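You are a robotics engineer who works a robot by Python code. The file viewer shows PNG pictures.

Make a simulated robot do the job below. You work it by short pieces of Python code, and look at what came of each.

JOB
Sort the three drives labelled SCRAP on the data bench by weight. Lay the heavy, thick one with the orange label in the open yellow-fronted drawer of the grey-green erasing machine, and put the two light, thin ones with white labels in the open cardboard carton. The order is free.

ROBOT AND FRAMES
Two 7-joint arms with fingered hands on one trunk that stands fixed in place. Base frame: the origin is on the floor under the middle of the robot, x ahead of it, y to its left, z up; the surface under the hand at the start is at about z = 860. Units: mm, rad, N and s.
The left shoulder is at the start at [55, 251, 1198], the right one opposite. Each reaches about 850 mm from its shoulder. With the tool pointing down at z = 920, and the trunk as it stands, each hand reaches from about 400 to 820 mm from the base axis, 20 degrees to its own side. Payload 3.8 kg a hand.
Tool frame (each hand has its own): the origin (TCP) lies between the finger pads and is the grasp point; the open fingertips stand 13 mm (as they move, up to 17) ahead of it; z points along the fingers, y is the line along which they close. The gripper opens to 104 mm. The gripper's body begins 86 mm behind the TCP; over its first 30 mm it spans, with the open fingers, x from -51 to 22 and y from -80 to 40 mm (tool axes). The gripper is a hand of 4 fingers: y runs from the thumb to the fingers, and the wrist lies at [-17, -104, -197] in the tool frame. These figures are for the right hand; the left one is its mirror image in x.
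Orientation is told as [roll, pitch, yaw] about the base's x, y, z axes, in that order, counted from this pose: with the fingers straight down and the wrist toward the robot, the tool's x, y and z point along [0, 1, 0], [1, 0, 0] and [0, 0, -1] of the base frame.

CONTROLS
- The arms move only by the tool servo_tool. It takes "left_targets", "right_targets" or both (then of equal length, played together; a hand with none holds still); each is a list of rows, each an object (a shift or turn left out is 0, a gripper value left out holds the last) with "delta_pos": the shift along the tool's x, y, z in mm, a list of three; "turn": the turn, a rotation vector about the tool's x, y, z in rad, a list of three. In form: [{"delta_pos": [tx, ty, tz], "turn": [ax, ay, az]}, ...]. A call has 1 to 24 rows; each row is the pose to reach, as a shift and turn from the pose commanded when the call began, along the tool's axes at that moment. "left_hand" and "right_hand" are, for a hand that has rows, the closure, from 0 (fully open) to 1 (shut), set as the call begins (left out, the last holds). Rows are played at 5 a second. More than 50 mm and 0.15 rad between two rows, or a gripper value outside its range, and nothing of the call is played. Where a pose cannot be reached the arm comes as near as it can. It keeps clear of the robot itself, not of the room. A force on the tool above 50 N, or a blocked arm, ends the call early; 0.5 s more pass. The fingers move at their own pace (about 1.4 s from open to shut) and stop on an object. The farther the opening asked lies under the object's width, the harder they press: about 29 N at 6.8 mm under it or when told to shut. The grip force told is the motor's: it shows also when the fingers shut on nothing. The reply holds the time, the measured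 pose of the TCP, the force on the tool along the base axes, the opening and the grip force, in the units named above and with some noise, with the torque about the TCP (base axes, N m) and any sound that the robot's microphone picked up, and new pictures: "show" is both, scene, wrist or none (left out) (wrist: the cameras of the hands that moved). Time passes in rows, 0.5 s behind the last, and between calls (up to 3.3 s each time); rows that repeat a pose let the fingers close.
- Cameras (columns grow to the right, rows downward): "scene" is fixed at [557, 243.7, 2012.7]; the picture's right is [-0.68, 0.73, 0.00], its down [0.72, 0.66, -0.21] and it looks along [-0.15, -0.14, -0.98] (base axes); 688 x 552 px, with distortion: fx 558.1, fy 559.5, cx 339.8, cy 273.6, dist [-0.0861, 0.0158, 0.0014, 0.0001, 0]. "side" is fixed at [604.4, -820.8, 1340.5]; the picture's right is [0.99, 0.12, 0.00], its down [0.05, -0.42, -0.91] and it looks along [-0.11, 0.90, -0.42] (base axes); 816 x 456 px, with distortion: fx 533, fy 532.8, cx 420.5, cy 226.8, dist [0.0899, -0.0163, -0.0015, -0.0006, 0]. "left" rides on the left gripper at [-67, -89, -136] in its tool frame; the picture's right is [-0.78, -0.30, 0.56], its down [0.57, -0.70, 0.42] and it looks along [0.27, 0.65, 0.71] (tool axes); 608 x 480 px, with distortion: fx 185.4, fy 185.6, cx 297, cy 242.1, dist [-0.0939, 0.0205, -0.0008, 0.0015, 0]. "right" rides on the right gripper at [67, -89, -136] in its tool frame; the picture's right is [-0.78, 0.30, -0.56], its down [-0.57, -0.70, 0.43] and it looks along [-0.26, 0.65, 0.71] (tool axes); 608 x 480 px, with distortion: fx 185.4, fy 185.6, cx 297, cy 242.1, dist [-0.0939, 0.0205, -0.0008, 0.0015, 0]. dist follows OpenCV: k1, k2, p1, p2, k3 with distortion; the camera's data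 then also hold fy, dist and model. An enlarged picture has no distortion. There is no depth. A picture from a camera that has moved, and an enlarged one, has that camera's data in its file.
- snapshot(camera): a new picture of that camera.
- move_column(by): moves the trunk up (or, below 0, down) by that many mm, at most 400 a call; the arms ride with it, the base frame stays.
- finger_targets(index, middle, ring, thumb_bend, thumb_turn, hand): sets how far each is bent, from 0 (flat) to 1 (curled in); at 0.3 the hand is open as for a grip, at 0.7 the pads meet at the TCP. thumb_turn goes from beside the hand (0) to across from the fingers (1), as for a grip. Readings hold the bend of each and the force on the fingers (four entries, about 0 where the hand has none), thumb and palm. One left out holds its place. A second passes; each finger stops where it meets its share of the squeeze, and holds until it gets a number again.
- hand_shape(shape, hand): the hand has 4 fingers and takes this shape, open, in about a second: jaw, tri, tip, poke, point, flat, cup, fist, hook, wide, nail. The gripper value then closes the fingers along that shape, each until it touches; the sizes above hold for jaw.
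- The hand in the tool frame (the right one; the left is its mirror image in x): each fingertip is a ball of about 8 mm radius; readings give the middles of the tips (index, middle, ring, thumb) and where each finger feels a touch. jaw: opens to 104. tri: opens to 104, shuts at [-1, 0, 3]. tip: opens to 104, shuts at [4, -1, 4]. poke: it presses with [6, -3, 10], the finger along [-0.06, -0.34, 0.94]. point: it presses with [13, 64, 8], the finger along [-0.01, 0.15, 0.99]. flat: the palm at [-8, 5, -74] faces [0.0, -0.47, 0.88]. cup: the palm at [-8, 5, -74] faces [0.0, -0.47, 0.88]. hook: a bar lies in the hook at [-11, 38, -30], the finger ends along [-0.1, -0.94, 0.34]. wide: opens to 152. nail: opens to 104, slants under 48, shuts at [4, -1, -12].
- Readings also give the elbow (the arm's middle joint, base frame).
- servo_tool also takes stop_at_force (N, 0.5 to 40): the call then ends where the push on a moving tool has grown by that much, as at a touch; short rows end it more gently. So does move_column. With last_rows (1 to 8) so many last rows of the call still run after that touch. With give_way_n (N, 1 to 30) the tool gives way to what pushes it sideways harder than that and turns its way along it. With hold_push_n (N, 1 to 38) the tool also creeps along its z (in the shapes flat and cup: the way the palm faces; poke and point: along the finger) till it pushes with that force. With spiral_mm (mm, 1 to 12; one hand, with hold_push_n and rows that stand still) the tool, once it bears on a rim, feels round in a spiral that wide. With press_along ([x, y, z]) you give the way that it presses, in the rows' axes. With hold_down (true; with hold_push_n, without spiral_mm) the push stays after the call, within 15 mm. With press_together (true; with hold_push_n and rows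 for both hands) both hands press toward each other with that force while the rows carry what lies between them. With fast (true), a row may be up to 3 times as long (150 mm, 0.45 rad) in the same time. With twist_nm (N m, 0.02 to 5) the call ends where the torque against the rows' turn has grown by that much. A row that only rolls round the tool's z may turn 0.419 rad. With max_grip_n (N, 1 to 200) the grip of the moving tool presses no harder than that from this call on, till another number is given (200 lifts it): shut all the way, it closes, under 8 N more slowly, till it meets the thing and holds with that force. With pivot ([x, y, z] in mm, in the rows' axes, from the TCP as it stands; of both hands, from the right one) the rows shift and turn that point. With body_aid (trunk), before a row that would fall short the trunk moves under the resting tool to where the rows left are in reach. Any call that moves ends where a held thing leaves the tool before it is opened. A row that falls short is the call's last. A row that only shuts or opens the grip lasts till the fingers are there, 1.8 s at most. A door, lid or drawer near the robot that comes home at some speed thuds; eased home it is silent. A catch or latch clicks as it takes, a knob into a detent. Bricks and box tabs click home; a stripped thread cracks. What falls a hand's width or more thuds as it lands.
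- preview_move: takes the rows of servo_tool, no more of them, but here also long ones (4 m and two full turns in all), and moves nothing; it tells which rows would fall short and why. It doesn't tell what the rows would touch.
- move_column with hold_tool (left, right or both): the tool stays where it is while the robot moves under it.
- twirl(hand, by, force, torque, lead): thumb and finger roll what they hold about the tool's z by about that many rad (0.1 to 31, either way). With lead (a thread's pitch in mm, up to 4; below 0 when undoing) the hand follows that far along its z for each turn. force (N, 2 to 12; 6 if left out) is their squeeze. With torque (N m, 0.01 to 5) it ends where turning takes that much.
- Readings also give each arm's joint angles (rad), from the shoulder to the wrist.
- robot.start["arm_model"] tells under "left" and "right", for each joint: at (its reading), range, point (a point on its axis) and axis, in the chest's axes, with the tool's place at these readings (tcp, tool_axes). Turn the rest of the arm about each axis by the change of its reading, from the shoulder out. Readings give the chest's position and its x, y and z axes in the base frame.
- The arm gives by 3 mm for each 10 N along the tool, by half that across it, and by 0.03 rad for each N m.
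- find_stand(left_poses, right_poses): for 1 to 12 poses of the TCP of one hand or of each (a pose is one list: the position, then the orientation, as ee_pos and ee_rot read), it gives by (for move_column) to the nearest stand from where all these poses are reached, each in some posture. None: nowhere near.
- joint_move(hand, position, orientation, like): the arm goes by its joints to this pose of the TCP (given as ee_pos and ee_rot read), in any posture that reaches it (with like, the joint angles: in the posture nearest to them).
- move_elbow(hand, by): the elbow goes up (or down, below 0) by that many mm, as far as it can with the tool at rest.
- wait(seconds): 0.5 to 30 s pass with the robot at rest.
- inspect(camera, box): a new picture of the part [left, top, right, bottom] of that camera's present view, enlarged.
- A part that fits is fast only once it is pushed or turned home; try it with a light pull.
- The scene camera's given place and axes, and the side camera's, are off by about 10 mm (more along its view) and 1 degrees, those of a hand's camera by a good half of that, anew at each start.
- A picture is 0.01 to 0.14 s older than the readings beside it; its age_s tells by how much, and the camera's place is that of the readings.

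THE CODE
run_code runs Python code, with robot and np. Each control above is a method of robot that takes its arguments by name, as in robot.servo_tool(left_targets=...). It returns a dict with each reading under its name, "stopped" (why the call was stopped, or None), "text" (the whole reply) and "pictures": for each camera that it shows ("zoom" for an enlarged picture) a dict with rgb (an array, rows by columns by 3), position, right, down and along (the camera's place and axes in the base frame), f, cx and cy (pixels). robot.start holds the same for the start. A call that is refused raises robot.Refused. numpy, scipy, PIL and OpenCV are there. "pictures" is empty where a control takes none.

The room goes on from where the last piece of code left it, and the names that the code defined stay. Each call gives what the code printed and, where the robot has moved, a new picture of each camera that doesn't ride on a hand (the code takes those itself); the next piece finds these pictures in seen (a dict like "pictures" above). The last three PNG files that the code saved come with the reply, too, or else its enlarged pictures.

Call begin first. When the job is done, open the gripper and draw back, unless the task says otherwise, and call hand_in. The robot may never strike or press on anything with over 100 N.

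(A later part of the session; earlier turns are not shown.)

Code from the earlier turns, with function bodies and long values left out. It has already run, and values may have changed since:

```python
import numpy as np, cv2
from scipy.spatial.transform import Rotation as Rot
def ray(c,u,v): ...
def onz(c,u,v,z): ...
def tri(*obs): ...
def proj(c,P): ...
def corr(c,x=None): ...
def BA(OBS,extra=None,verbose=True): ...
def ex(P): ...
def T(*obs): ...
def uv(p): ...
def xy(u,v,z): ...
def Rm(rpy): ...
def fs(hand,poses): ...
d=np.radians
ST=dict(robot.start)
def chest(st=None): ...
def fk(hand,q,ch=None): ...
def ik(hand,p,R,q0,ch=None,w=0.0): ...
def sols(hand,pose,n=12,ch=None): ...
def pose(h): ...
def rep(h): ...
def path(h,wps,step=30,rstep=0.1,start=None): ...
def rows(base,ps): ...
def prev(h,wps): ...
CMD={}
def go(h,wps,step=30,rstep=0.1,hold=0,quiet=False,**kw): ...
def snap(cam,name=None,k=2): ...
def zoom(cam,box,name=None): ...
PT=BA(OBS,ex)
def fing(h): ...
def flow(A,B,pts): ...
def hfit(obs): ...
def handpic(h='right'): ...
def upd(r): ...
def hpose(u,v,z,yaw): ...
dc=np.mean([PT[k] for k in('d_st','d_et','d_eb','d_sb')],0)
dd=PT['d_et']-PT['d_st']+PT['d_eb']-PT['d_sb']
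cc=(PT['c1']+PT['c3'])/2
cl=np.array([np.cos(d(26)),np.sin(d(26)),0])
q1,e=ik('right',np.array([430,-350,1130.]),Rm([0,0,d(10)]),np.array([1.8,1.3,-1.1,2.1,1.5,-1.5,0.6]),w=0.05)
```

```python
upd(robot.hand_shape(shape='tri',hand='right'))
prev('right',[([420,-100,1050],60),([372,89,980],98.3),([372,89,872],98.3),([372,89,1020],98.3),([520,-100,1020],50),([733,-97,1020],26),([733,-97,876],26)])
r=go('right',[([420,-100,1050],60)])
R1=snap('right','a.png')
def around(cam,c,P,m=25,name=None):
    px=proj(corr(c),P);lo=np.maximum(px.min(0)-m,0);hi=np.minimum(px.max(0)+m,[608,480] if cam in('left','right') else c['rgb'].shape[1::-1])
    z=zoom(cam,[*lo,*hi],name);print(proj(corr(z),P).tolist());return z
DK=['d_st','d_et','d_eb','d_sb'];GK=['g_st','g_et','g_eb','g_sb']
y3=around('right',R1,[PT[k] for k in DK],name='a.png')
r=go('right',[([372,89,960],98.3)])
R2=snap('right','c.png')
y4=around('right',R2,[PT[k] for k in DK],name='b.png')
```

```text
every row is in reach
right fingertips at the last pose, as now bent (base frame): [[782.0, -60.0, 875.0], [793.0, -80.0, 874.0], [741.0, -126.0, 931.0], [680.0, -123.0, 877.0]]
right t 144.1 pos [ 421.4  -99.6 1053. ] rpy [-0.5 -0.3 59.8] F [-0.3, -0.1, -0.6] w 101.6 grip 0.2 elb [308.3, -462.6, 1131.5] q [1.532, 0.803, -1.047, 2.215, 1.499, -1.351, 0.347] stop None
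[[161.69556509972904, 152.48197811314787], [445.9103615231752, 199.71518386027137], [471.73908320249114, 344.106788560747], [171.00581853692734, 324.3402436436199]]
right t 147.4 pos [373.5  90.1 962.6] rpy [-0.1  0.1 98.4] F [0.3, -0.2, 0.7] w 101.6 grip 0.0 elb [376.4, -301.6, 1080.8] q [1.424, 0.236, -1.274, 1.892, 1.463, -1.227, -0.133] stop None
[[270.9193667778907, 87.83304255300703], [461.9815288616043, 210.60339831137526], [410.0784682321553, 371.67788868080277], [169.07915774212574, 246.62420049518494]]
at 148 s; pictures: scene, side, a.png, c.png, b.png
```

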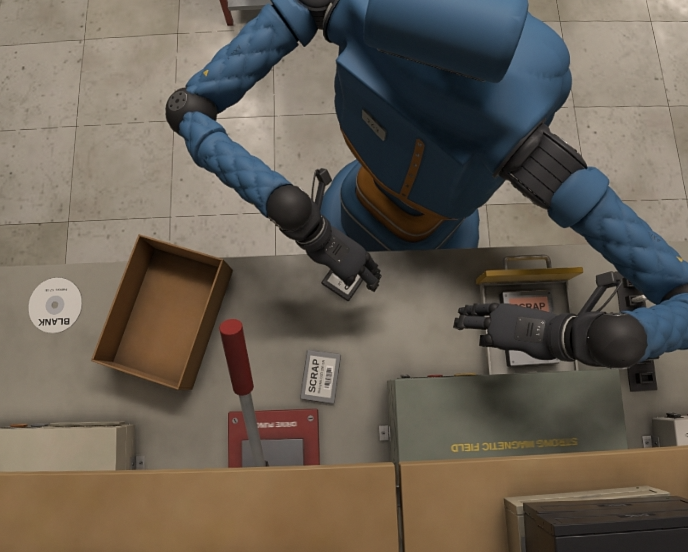

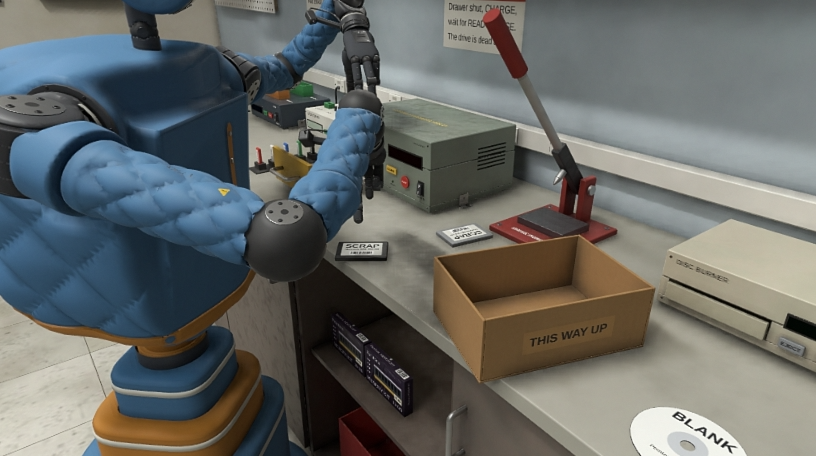

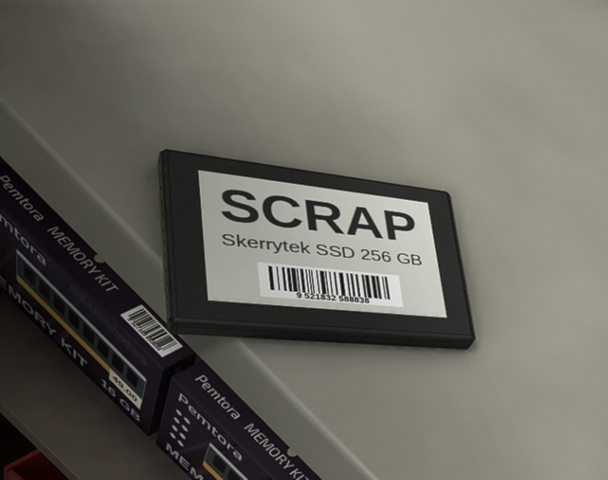

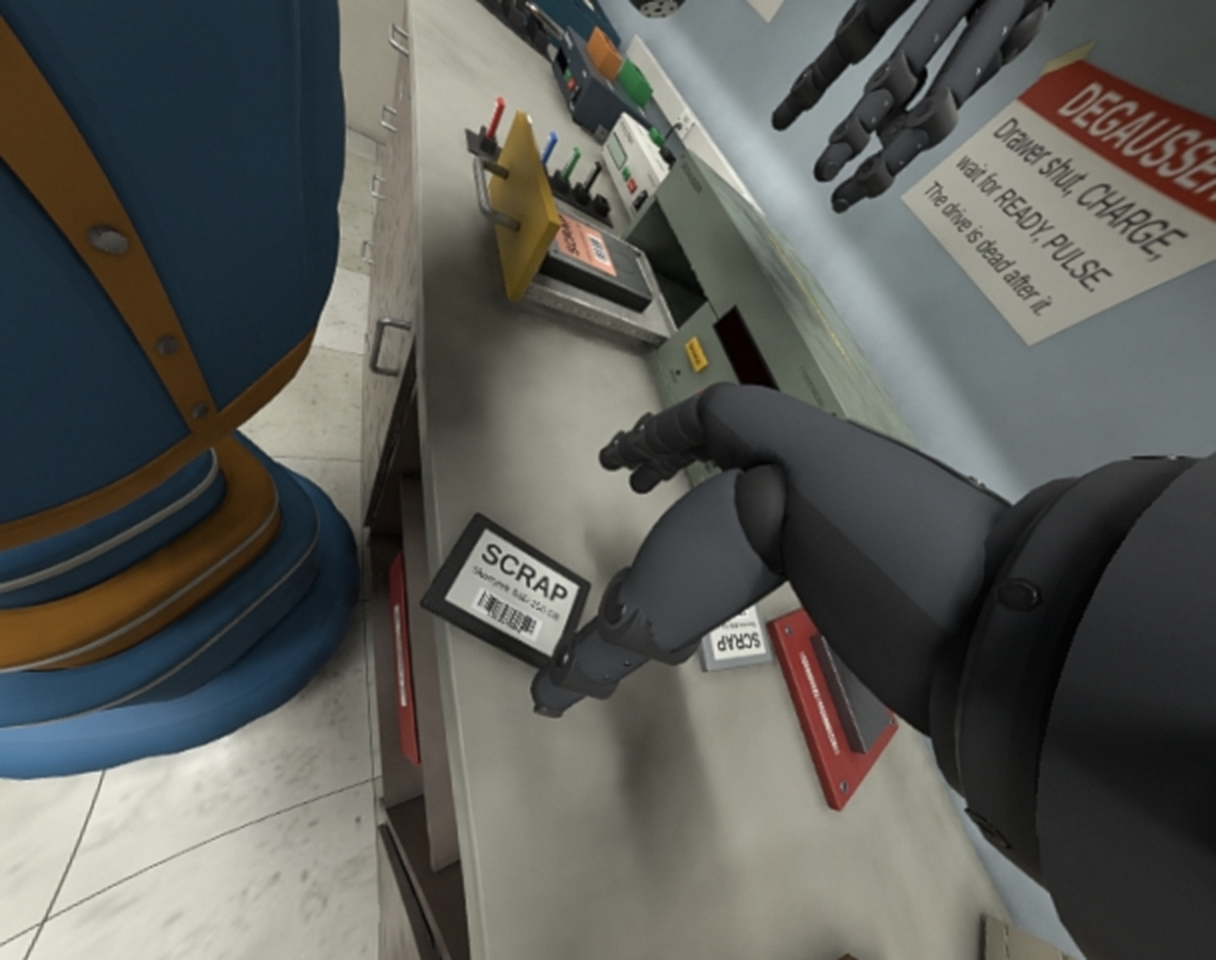

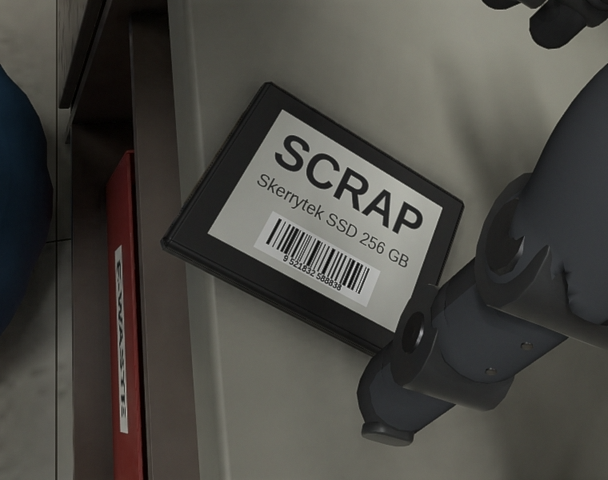

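```python
r=go('right',[([372,90,900],98.3)],step=15,right_hand=0.13,max_grip_n=10,hold=2);fing('right')
def brief(r): print(r['stopped'])
_go=go
def go(h,wps,step=30,rstep=0.1,hold=0,quiet=False,**kw):
    base=CMD.get(h) or pose(h)
    if np.linalg.norm(base[0]-pose(h)[0])>6: base=pose(h)
    ps=path(h,wps,step,rstep,base);ps+=[ps[-1]]*hold
    while ps:
        ch,ps=ps[:24],ps[24:]
        r=upd(robot.servo_tool(**{h+'_targets':rows(base,ch)},**kw))
        base=ch[-1];CMD[h]=base
        err=np.linalg.norm(base[0]-pose(h)[0])
        ex=[l for l in r['text'].split('\n') if not l.startswith(('time','left','right','trunk','chest'))]
        if ex: print('  >>',ex)
        if r['stopped'] or err>8:
            CMD.pop(h);print('!! err %.1f'%err);break
    if 'hold_push_n' in kw: CMD.pop(h,None)
    if not quiet: rep(h)
    return r
r=go('right',[([372,90,880],98.3)],step=5,stop_at_force=3)
r=go('right',[([372,90,866],98.3)],step=1.5,stop_at_force=2.5);fing('right')
R3=snap('right','a.png')
z=zoom('right',[180,190,340,380],'b.png')
```

```text
right t 151.9 pos [374.7  91.3 900.6] rpy [-0.1  0.1 98.2] F [0.8, 0.0, -0.9] w 91.6 grip 0.0 elb [368.9, -303.9, 1044.5] q [1.332, 0.255, -1.361, 1.869, 1.37, -1.138, -0.183] stop None
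 forces [0.0, 0.1, 0.0, 0.0, 0.0, 0.0] touch None tips [[12.4, 52.9, 4.5], [-11.4, 52.3, 3.7], [-29.7, -7.8, -53.4], [0.1, -54.1, 2.9]] meanF [-0.23, -0.04, -0.4] T [-0.01, -0.01, 0.0]
right t 153.2 pos [375.3  91.7 882.7] rpy [-0.1  0.1 98.2] F [-0.1, 0.1, 0.5] w 91.8 grip 0.1 elb [363.1, -303.6, 1037.7] q [1.299, 0.258, -1.382, 1.857, 1.339, -1.112, -0.202] stop None
  >> ["stopped in row 9 (right hand): the force on the tool changed by as much as was asked; the commanded pose now lies on the row's line, as far along as the tool got"]
!! err 7.8
right t 155.6 pos [374.4  91.9 873.2] rpy [-0.2 -0.1 98.2] F [-0.3, -0.6, 1.9] w 91.7 grip 0.0 elb [360.6, -306.1, 1033.2] q [1.279, 0.257, -1.393, 1.845, 1.325, -1.098, -0.216] stop stopped in row 9 (right hand): the force on the tool changed by as much as was asked; the commanded pose now lies on the row's line, as far along as the tool got
 forces [0.1, 1.6, 0.1, 0.0, 0.0, 0.0] touch [None, [-10.8, 54.3, 13.2], None, None] tips [[12.4, 52.9, 4.5], [-11.4, 52.3, 3.7], [-29.7, -7.8, -53.4], [0.1, -54.1, 2.9]] meanF None T [0.08, 0.0, -0.04]
at 157 s; pictures: scene, side, a.png, b.png
```

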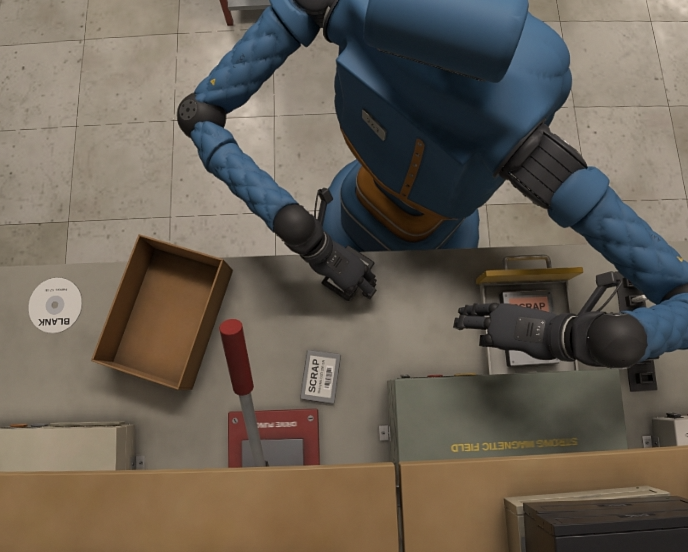

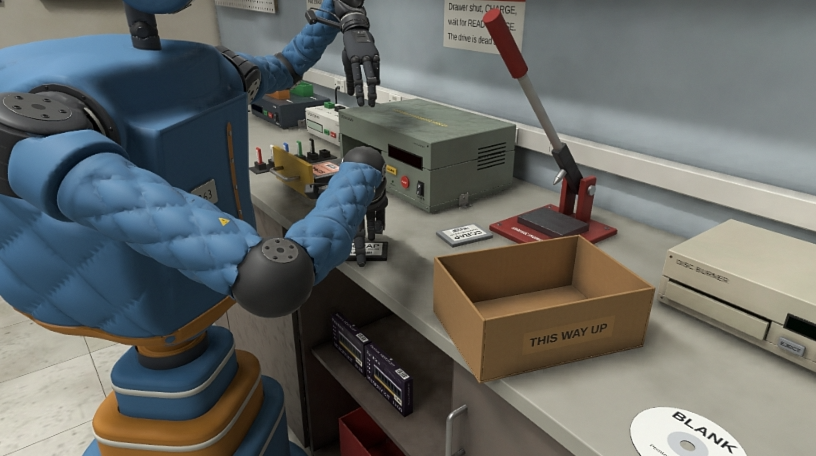

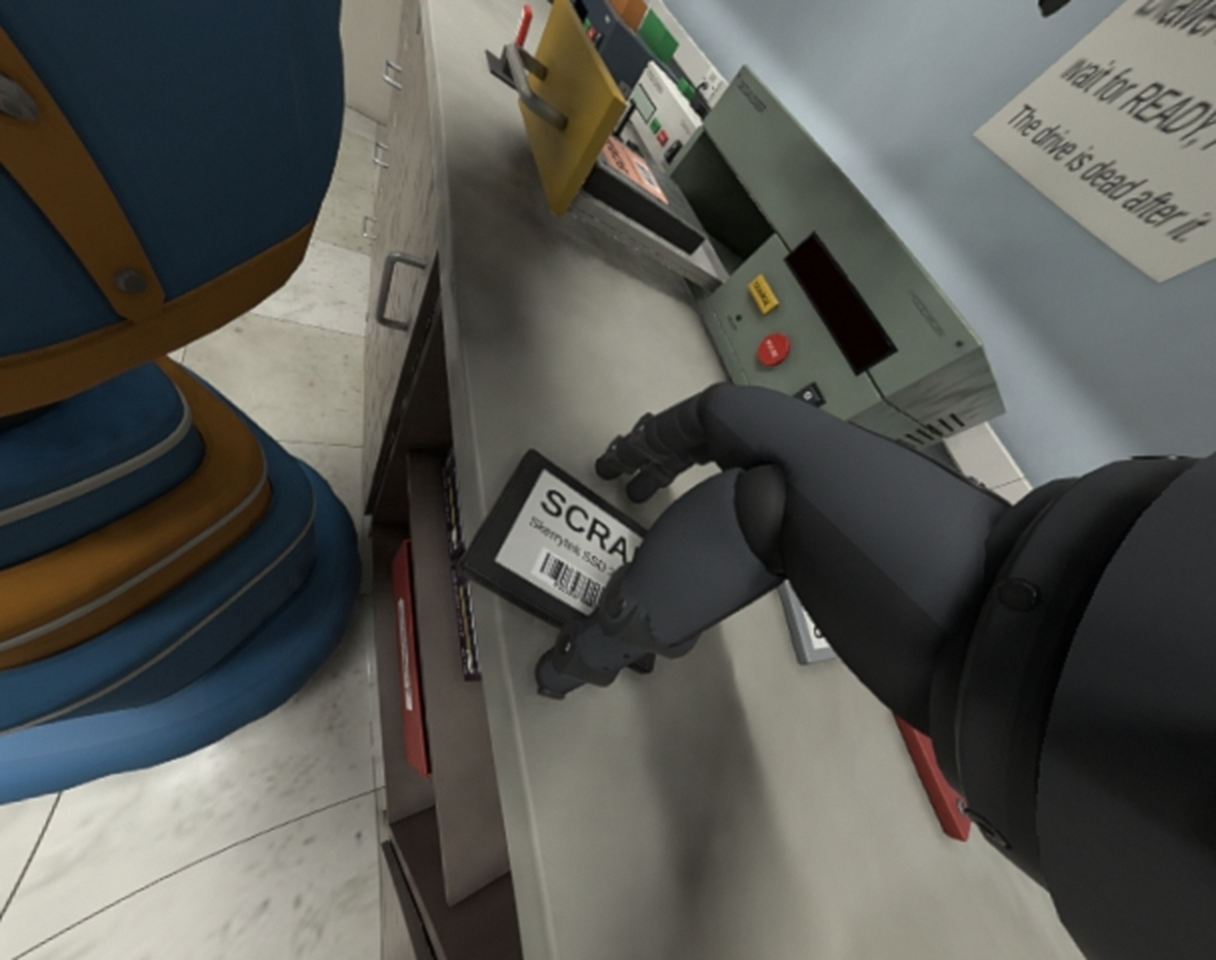

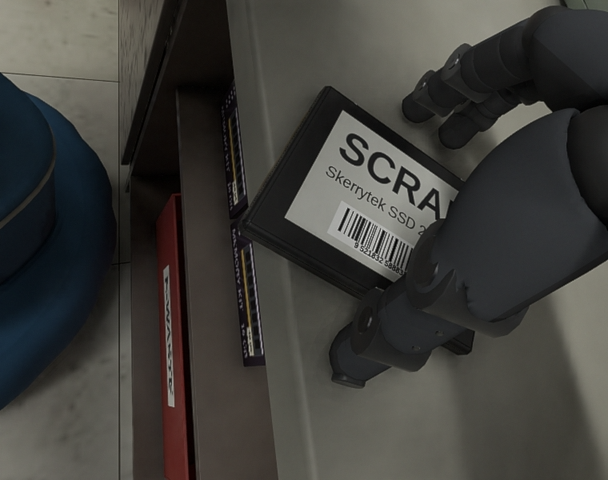

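```python
p,R=pose('right')
R1_=R@Rot.from_rotvec([d(-1.0),0,0]).as_matrix()
r=go('right',[(p+[-1.5,-0.5,-0.5],R1_)],hold=1);fing('right')
r=go('right',[CMD['right']],hold=8,right_hand=1.0,max_grip_n=9,hold_push_n=2);fing('right')
za=zoom('right',[180,190,340,380],'a.png')
p,R=pose('right')
r=go('right',[(p+[0,0,10],R)],step=2.5,hold=3);fing('right')
r=upd(robot.wait(seconds=2));fing('right')
zb=zoom('right',[180,190,340,380],'b.png')
print(flow(za,zb,[(343,112),(286,216),(355,150)]))
```

```text
right t 159.2 pos [373.   91.4 873.2] rpy [-0.1 -1.  98.3] F [-0.3, 0.6, -0.4] w 92.0 grip 0.1 elb [360.0, -309.5, 1030.9] q [1.271, 0.267, -1.389, 1.854, 1.326, -1.086, -0.222] stop None
 forces [0.1, 0.0, 0.0, 0.1, 0.3, 0.1] touch None tips [[12.4, 52.9, 4.5], [-11.4, 52.3, 3.7], [-29.7, -7.8, -53.4], [0.1, -54.1, 2.9]] meanF None T [-0.02, -0.03, -0.01]
right t 162.6 pos [373.2  91.  873.6] rpy [-0.1 -0.8 98.1] F [0.2, -0.8, 2.0] w 65.3 grip 9.1 elb [359.7, -304.8, 1031.1] q [1.272, 0.267, -1.388, 1.854, 1.328, -1.091, -0.22] stop None
 forces [3.6, 4.3, 0.1, 0.0, 9.9, 0.0] touch [[9.3, 33.5, 4.5], [-11.1, 33.1, 4.1], None, [0.7, -38.7, 5.3]] tips [[9.7, 39.1, 4.1], [-11.1, 39.2, 4.5], [-30.6, -5.0, -64.7], [-0.2, -43.8, 3.7]] meanF [-0.26, -0.91, 2.02] T [-0.12, -0.02, -0.04]
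right t 164.6 pos [373.2  91.4 882. ] rpy [ 0.  -1.1 98.2] F [0.4, 0.7, -0.9] w 65.3 grip 9.0 elb [358.9, -309.4, 1033.4] q [1.285, 0.269, -1.375, 1.866, 1.34, -1.101, -0.211] stop None
 forces [3.8, 4.6, 0.1, 0.0, 8.3, 0.0] touch [[10.0, 33.1, 4.2], [-11.3, 33.1, 4.3], None, [0.2, -36.4, 3.6]] tips [[9.7, 39.1, 4.1], [-11.1, 39.2, 4.5], [-30.6, -5.0, -64.7], [-0.2, -43.8, 3.7]] meanF [-0.55, -0.3, -0.86] T [-0.01, 0.01, -0.04]
 forces [3.8, 4.6, 0.0, 0.0, 8.3, 0.0] touch [[9.6, 32.6, 4.1], [-10.7, 33.2, 4.4], None, [0.7, -37.1, 2.5]] tips [[9.7, 39.1, 4.1], [-11.1, 39.2, 4.5], [-30.6, -5.0, -64.7], [-0.2, -43.8, 3.7]] meanF [0.35, -0.05, -0.82] T [-0.01, 0.01, 0.01]
[[-0.3  0.2]
 [-0.3  0.2]
 [-0.2  0.2]]
at 167 s; pictures: scene, side, a.png, b.png
```

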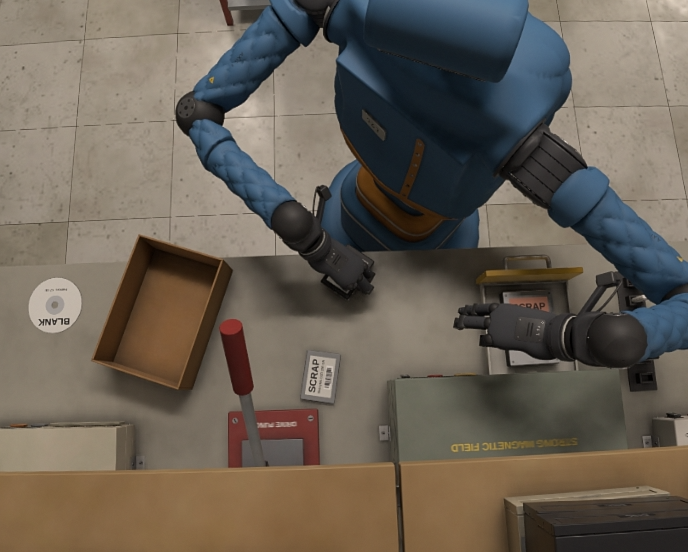

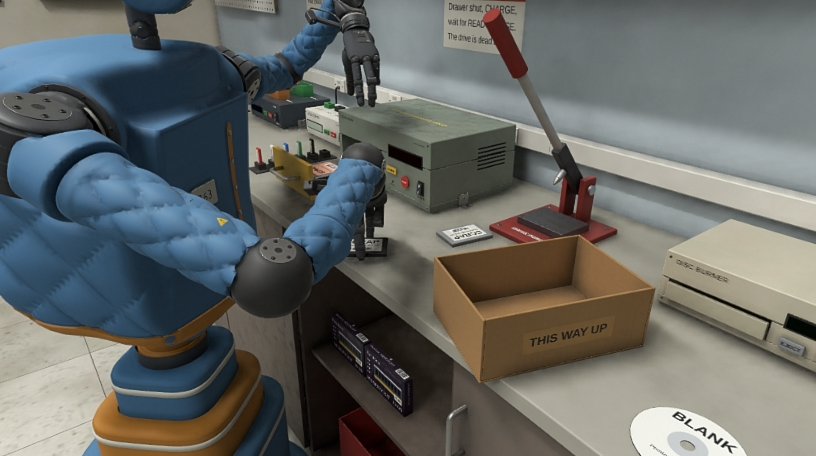

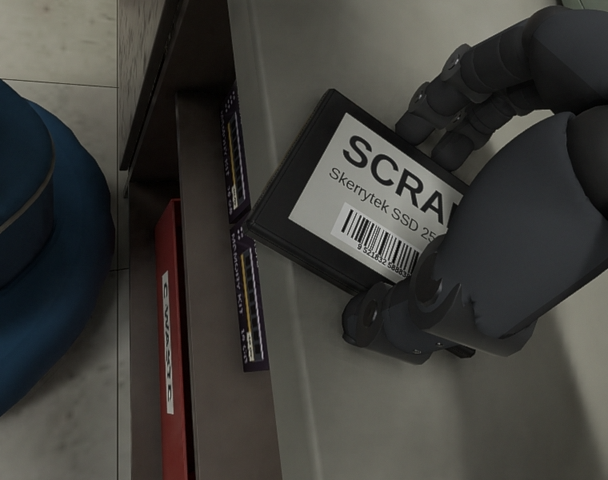

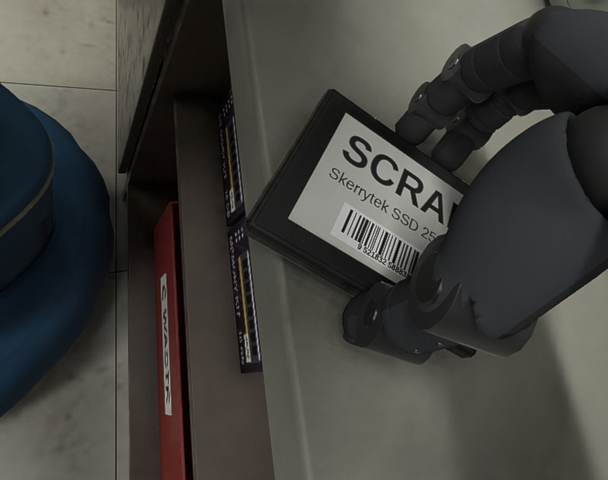

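```python
def Ry(yaw): return Rm([0,0,d(yaw)])@Rot.from_rotvec([d(-1.0),0,0]).as_matrix()
cc=(PT['c1']+PT['c3'])/2
tA=cc+50*cl
r=go('right',[([400,90,895],Ry(98)),([450,60,995],Ry(75)),([560,-30,998],Ry(45)),([670,-115,998],Ry(26)),([tA[0],tA[1],998],Ry(26))],step=16,rstep=0.07,hold=1);fing('right')
R3=snap('right','a.png')
z=zoom('scene',[70,210,270,410],'b.png')
z=zoom('side',[400,150,680,390],'c.png')
```

```text
right t 176.9 pos [733.7 -96.3 997.1] rpy [ 0.4 -1.3 26. ] F [-0.3, -0.6, -1.0] w 65.1 grip 9.4 elb [383.5, -306.4, 1134.7] q [1.581, 0.257, -1.159, 0.925, 1.147, -1.141, 0.168] stop None
 forces [3.8, 4.4, 0.0, 0.1, 7.9, 0.0] touch [[9.8, 33.5, 4.3], [-12.2, 33.0, 3.6], None, [0.1, -36.3, 3.3]] tips [[9.7, 39.1, 4.1], [-11.1, 39.2, 4.5], [-29.8, -4.4, -63.3], [-0.2, -43.8, 3.7]] meanF None T [-0.04, -0.04, 0.01]
at 178 s; pictures: scene, side, a.png, b.png, c.png
```

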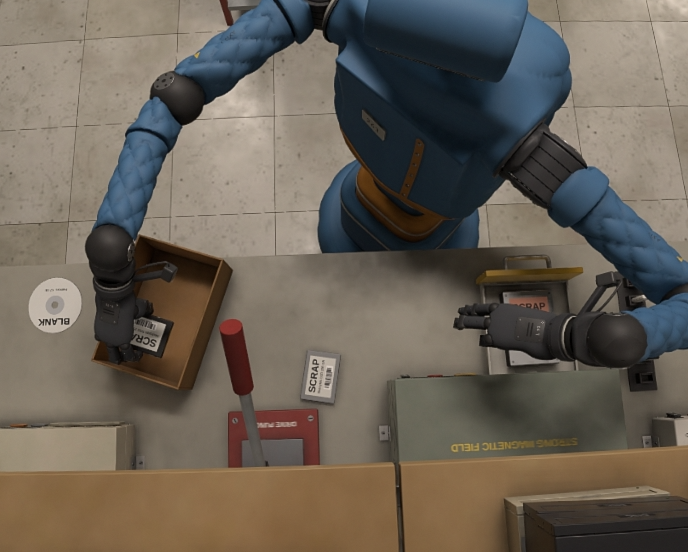

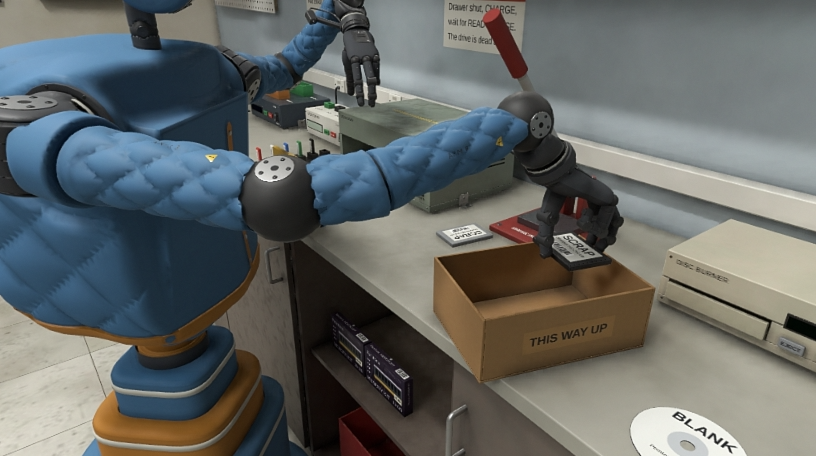

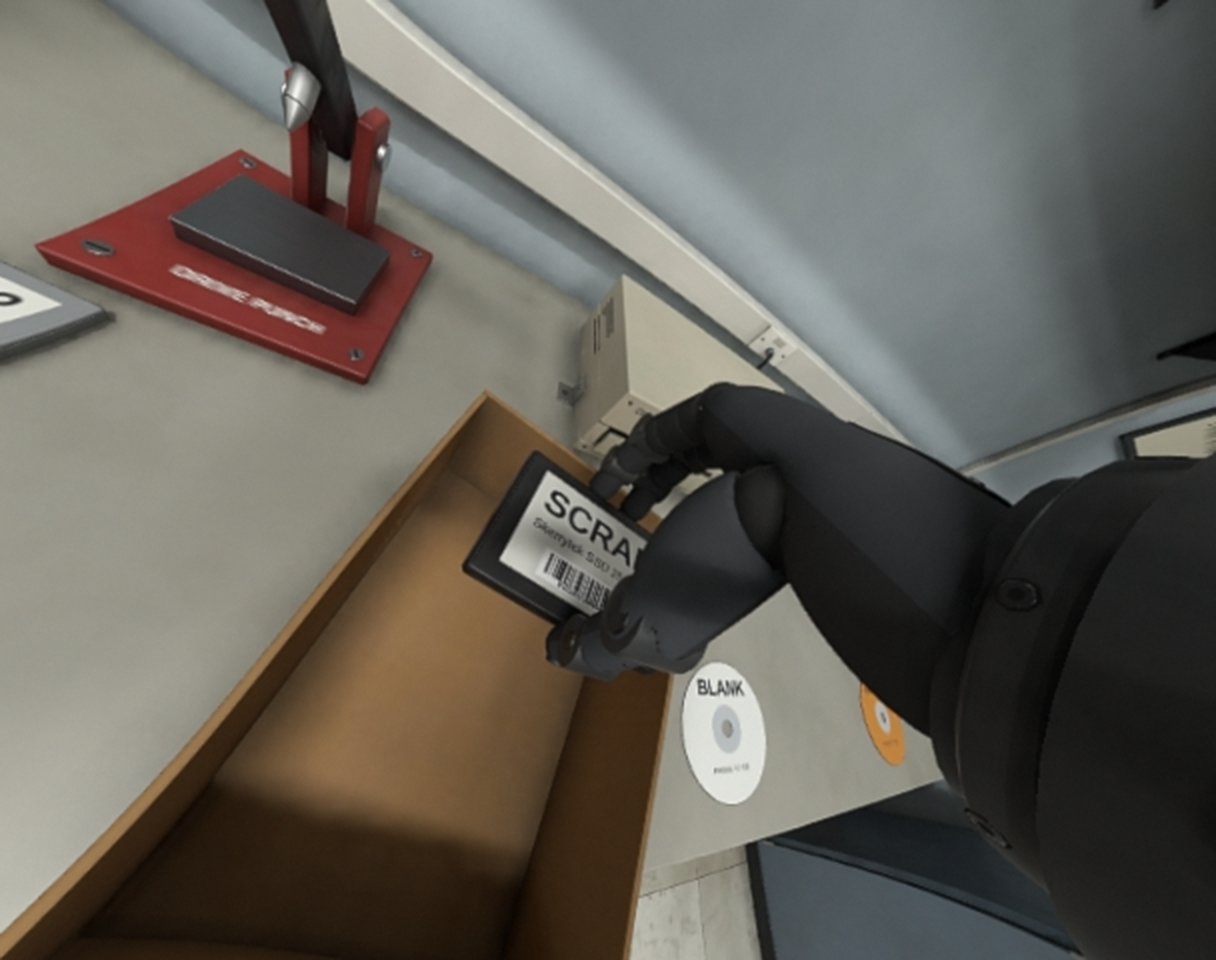

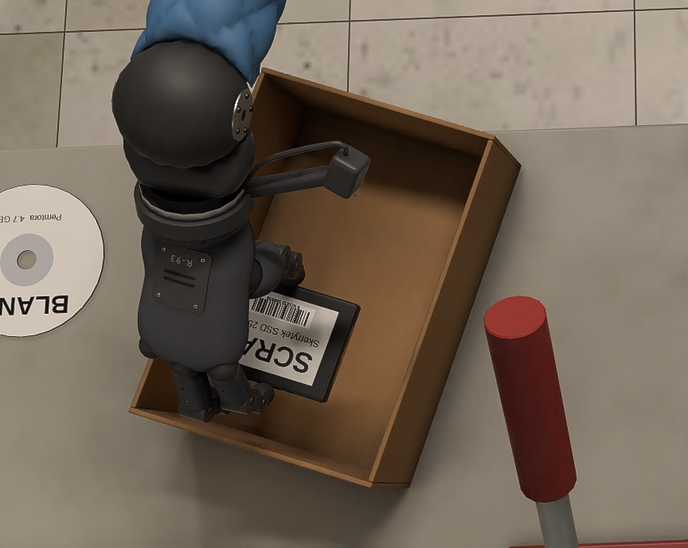

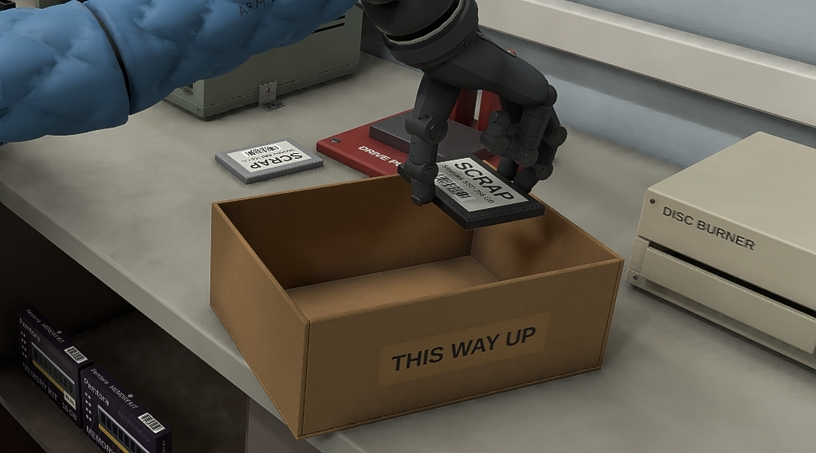

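```python
print(proj(corr(R3),[PT['c3'],PT['c2']]), onz(corr(R3),243.5,195.5,959),PT['c3'])
tA=cc+47*cl
r=go('right',[([tA[0],tA[1],990],Ry(26)),([tA[0],tA[1],888],Ry(26))],step=5,stop_at_force=2.5)
if not r['stopped']:
    r=go('right',[([tA[0],tA[1],870],Ry(26))],step=1.2,stop_at_force=2.0)
r=upd(robot.wait(seconds=1));fing('right')
R3=snap('right','a.png')
z=zoom('scene',[70,210,270,410],'b.png')
```

```text
[[245.5 198.4]
 [344.  271.7]] [765.2  21.8 959. ] [765.4  17.3 958.8]
right t 185.6 pos [731.  -98.1 884.3] rpy [ 0.4 -1.1 26. ] F [0.1, 0.3, -1.0] w 65.0 grip 8.8 elb [376.3, -306.3, 1080.5] q [1.412, 0.257, -1.211, 0.904, 1.084, -0.956, 0.166] stop None
  >> ["stopped in row 10 (right hand): the force on the tool changed by as much as was asked; the commanded pose now lies on the row's line, as far along as the tool got"]
!! err 7.8
right t 188.2 pos [731.7 -98.3 877.7] rpy [ 0.3 -1.1 26. ] F [-0.5, 0.4, -0.1] w 64.7 grip 9.1 elb [377.1, -303.9, 1077.5] q [1.4, 0.25, -1.21, 0.888, 1.08, -0.944, 0.157] stop stopped in row 10 (right hand): the force on the tool changed by as much as was asked; the commanded pose now lies on the row's line, as far along as the tool got
 forces [4.0, 4.4, 0.0, 0.1, 8.3, 0.0] touch [[10.7, 33.3, 3.6], [-11.1, 32.7, 3.8], None, [0.3, -37.0, 3.3]] tips [[9.7, 39.1, 4.1], [-11.1, 39.2, 4.5], [-29.8, -4.4, -63.3], [-0.2, -43.8, 3.7]] meanF [-0.11, -0.01, -0.92] T [0.01, 0.03, -0.01]
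at 190 s; pictures: scene, side, a.png, b.png
```

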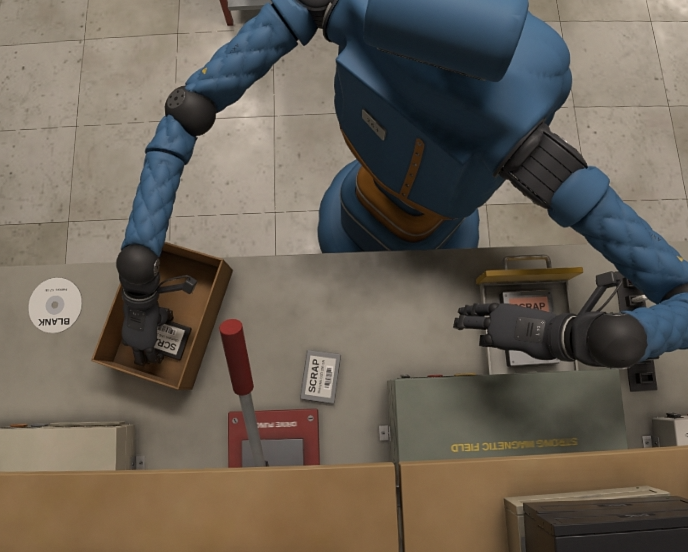

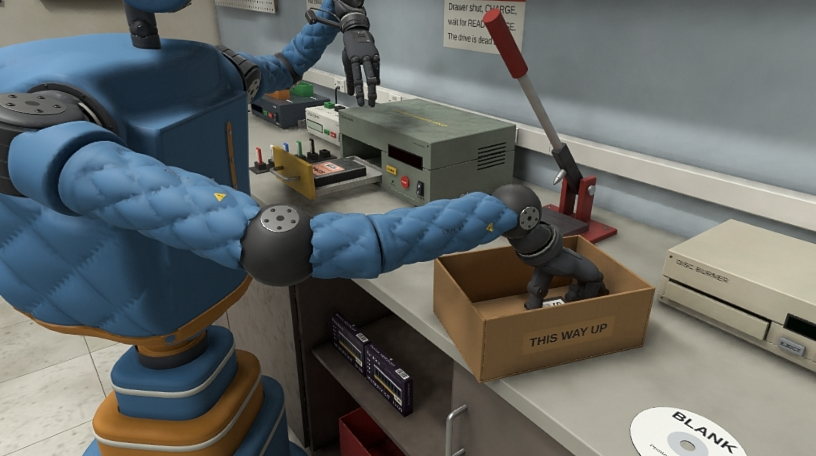

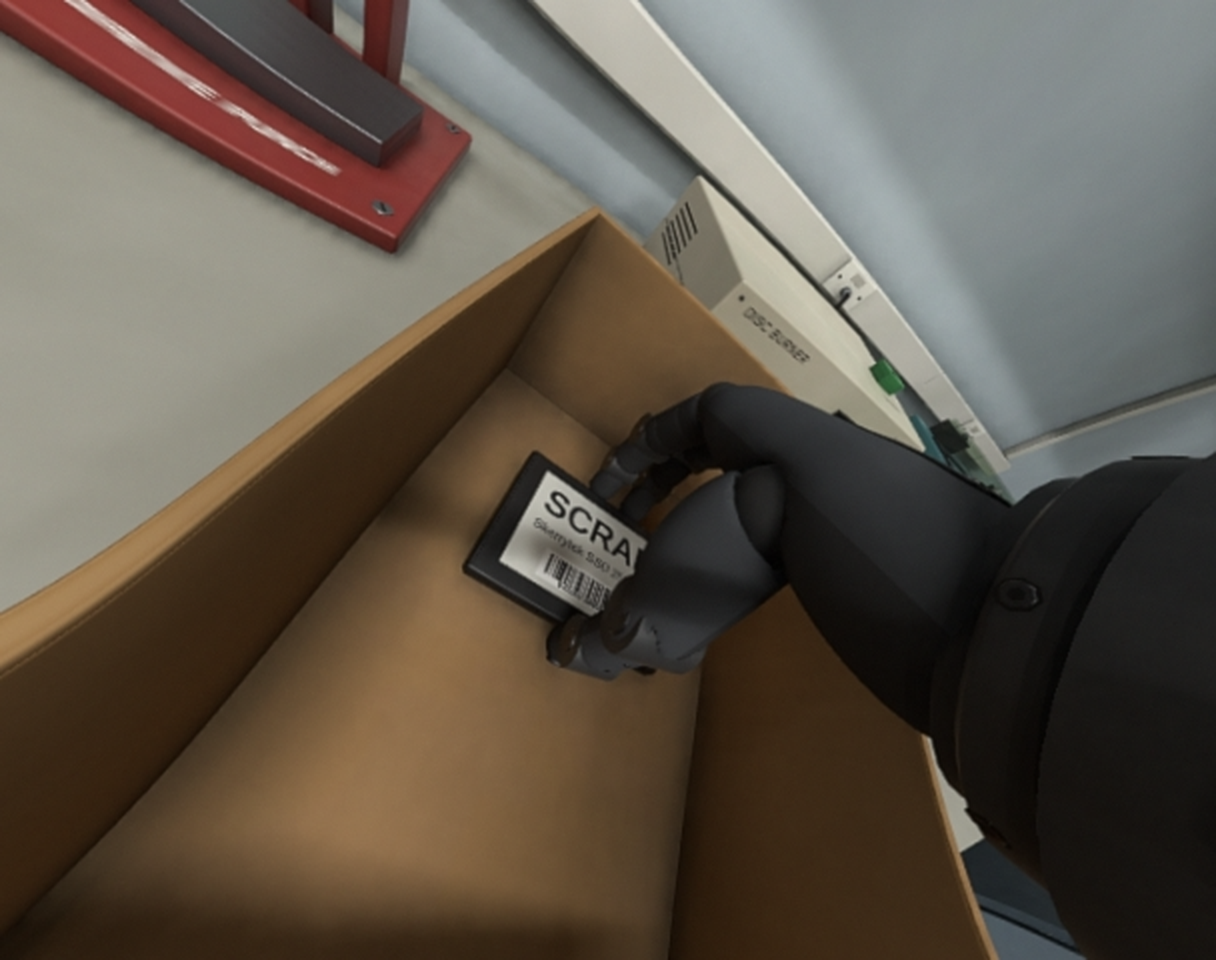

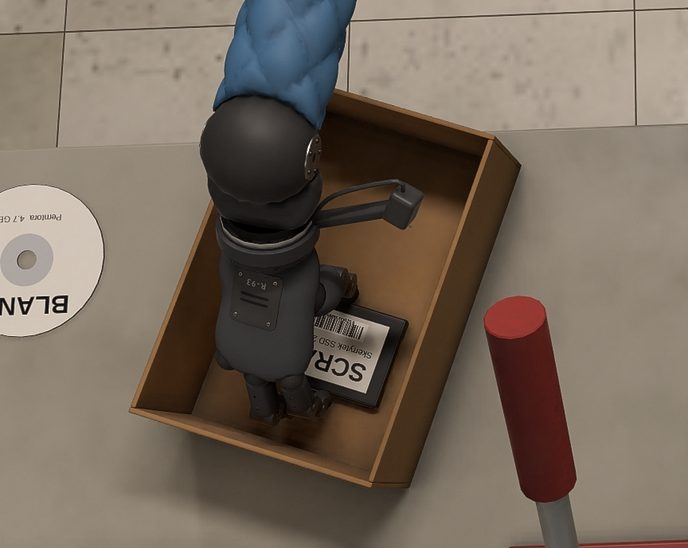

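```python
p,R=pose('right')
r=go('right',[(p+[0,0,-0.7],R)],hold=1,quiet=True)
r=go('right',[CMD['right']],hold=5,right_hand=0.21);fing('right')
r=go('right',[([p[0]-2,p[1]-1,1000],R)],step=5,stop_at_force=3)
R3=snap('right','a.png')
if not r['stopped']:
    r=go('right',[([620,-160,1030],26),([450,-250,1080],26)],step=25)
z=zoom('scene',[70,210,270,410],'b.png')
```

```text
right t 195.0 pos [730.5 -97.9 876.5] rpy [ 0.3 -1.  26.1] F [-0.2, -0.5, 0.3] w 81.9 grip 0.0 elb [374.2, -304.3, 1074.5] q [1.398, 0.253, -1.21, 0.894, 1.079, -0.942, 0.159] stop None
 forces [0.1, 0.0, 0.0, 0.0, 0.0, 0.1] touch None tips [[11.2, 49.0, 3.9], [-10.7, 49.3, 4.6], [-30.1, -6.3, -54.1], [-0.7, -51.1, 3.5]] meanF [0.21, 0.15, 0.11] T [-0.01, 0.02, 0.0]
right t 201.0 pos [ 727.3  -98.2 1001.8] rpy [ 0.3 -1.  26.1] F [-0.6, -0.1, -0.1] w 81.9 grip 0.0 elb [383.9, -308.9, 1132.8] q [1.571, 0.269, -1.131, 0.963, 1.122, -1.169, 0.18] stop None
right t 205.2 pos [ 450.1 -251.3 1079.4] rpy [ 0.  -0.1 25.8] F [-0.9, -0.9, -0.9] w 81.9 grip 0.0 elb [211.8, -541.0, 1149.6] q [1.513, 1.173, -0.916, 2.241, 1.456, -1.459, 0.59] stop None
at 205 s; pictures: scene, side, a.png, b.png
```

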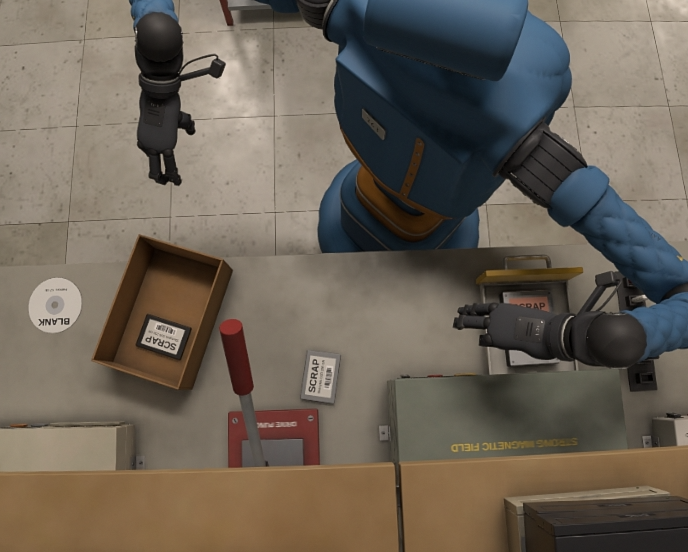

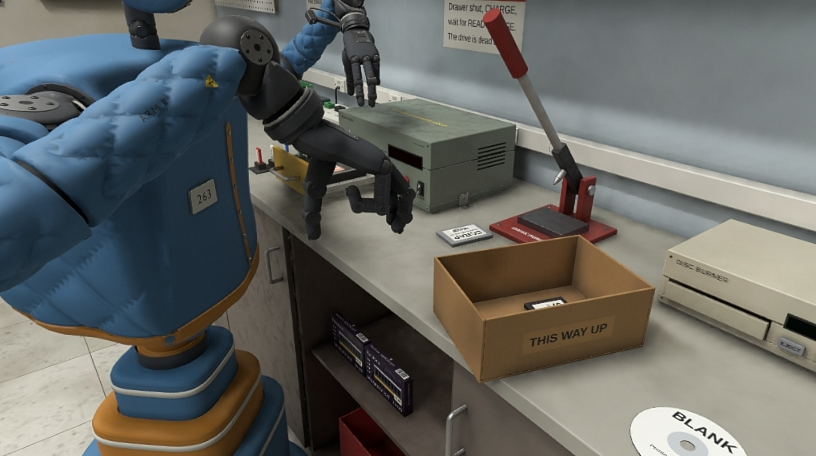

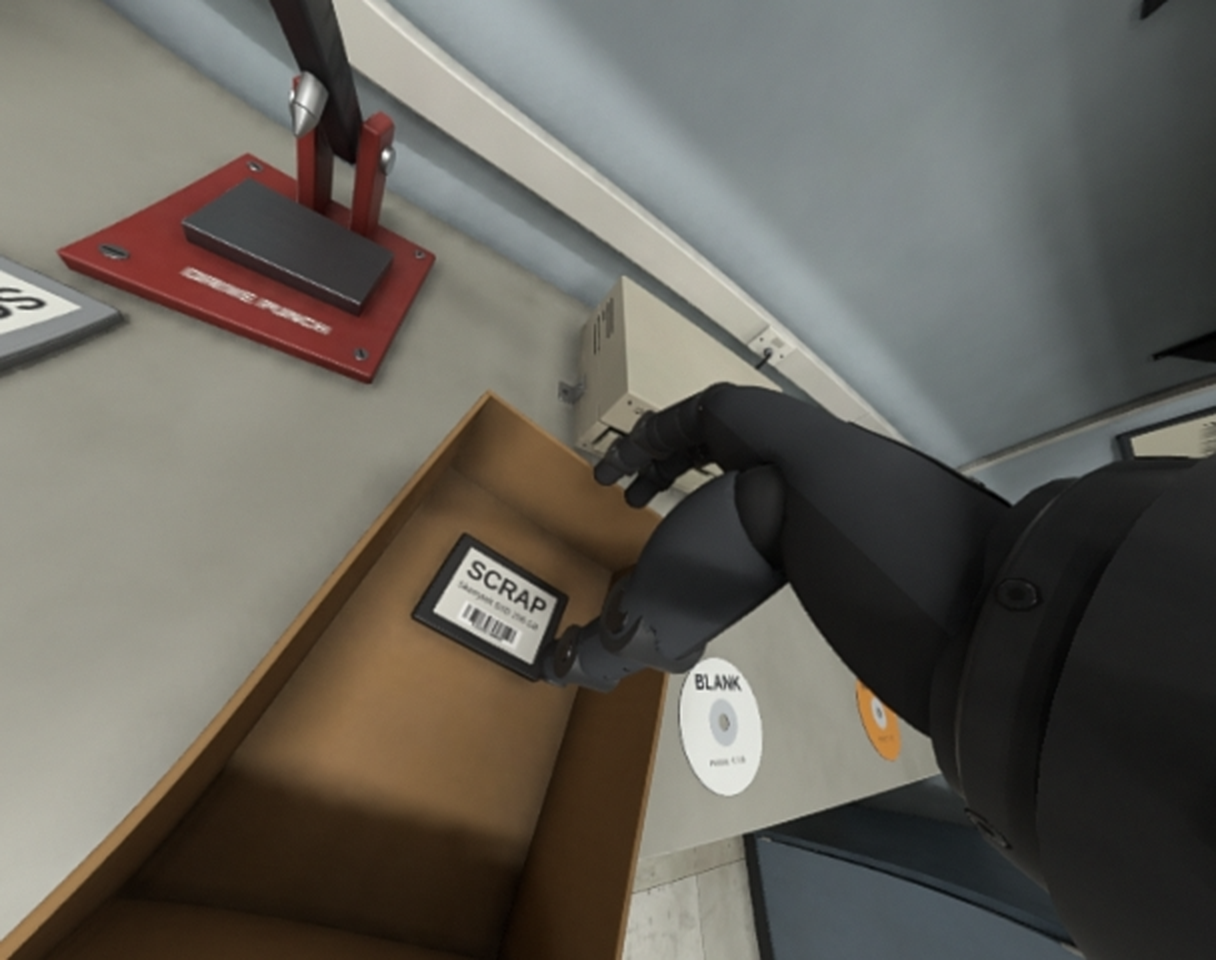

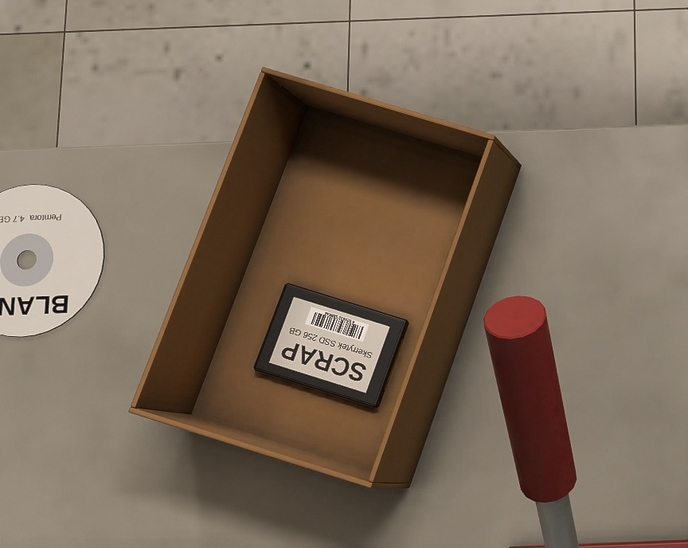

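```python
r=upd(robot.move_column(by=110,hold_tool='both'));CMD.clear();rep('left');print(ST['chest position'])
gc=np.mean([PT[k] for k in GK],0);gd=PT['g_st']-PT['g_et']+PT['g_sb']-PT['g_eb'];ga=np.degrees(np.arctan2(gd[1],gd[0]));print(gc,uv(gc),ga)
YG=ga-90
prev('left',[(xy(440,-200,1020),YG),(xy(450,-264,950),YG),([gc[0],gc[1],940],YG),([gc[0],gc[1],873],YG),([gc[0],gc[1],890],YG),([450,90,890],-85),([450,90,873],-85)])
r=go('left',[(xy(440,-60,1070),YG),(xy(440,-200,1020),YG),(xy(450,-250,970),YG)],step=25)
print('elbow uv',uv(ST['left_elbow']))
L4=snap('left','a.png')
y5=around('left',L4,[PT[k] for k in GK],name='b.png')
```

```text
left t 209.6 pos [ 311.4  361.6 1109.3] rpy [ -0.3   0.1 -60. ] F [-0.2, 1.3, -0.9] w 97.1 grip 0.1 elb [13.8, 568.9, 1199.6] q [-0.548, 1.272, 0.911, 2.274, 1.894, -1.388, -0.518] stop None
[22.6, 1.2, 1269.1]
[566.6 192.8 869.5] [ 537.  -264.4  869.5] 34.98145932047437
every row is in reach
left fingertips at the last pose, as now bent (base frame): [[443.0, 30.0, 872.0], [466.0, 31.0, 871.0], [479.0, 99.0, 929.0], [445.0, 149.0, 874.0]]
left t 213.2 pos [494.4 139.  971.6] rpy [  0.2   0.2 -55. ] F [-0.3, 0.0, -0.1] w 97.1 grip 0.2 elb [299.0, 425.8, 1348.7] q [-1.143, 2.498, 0.737, 1.869, 1.527, -0.283, 0.255] stop None
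elbow uv [ 512.5   89.7 1348.7]
[[190.66804115443847, 196.82323137928478], [363.85775376752497, 90.93686203950413], [427.6940202708451, 266.31752352893176], [220.19040747053538, 372.5446827242638]]
at 214 s; pictures: scene, side, a.png, b.png
```

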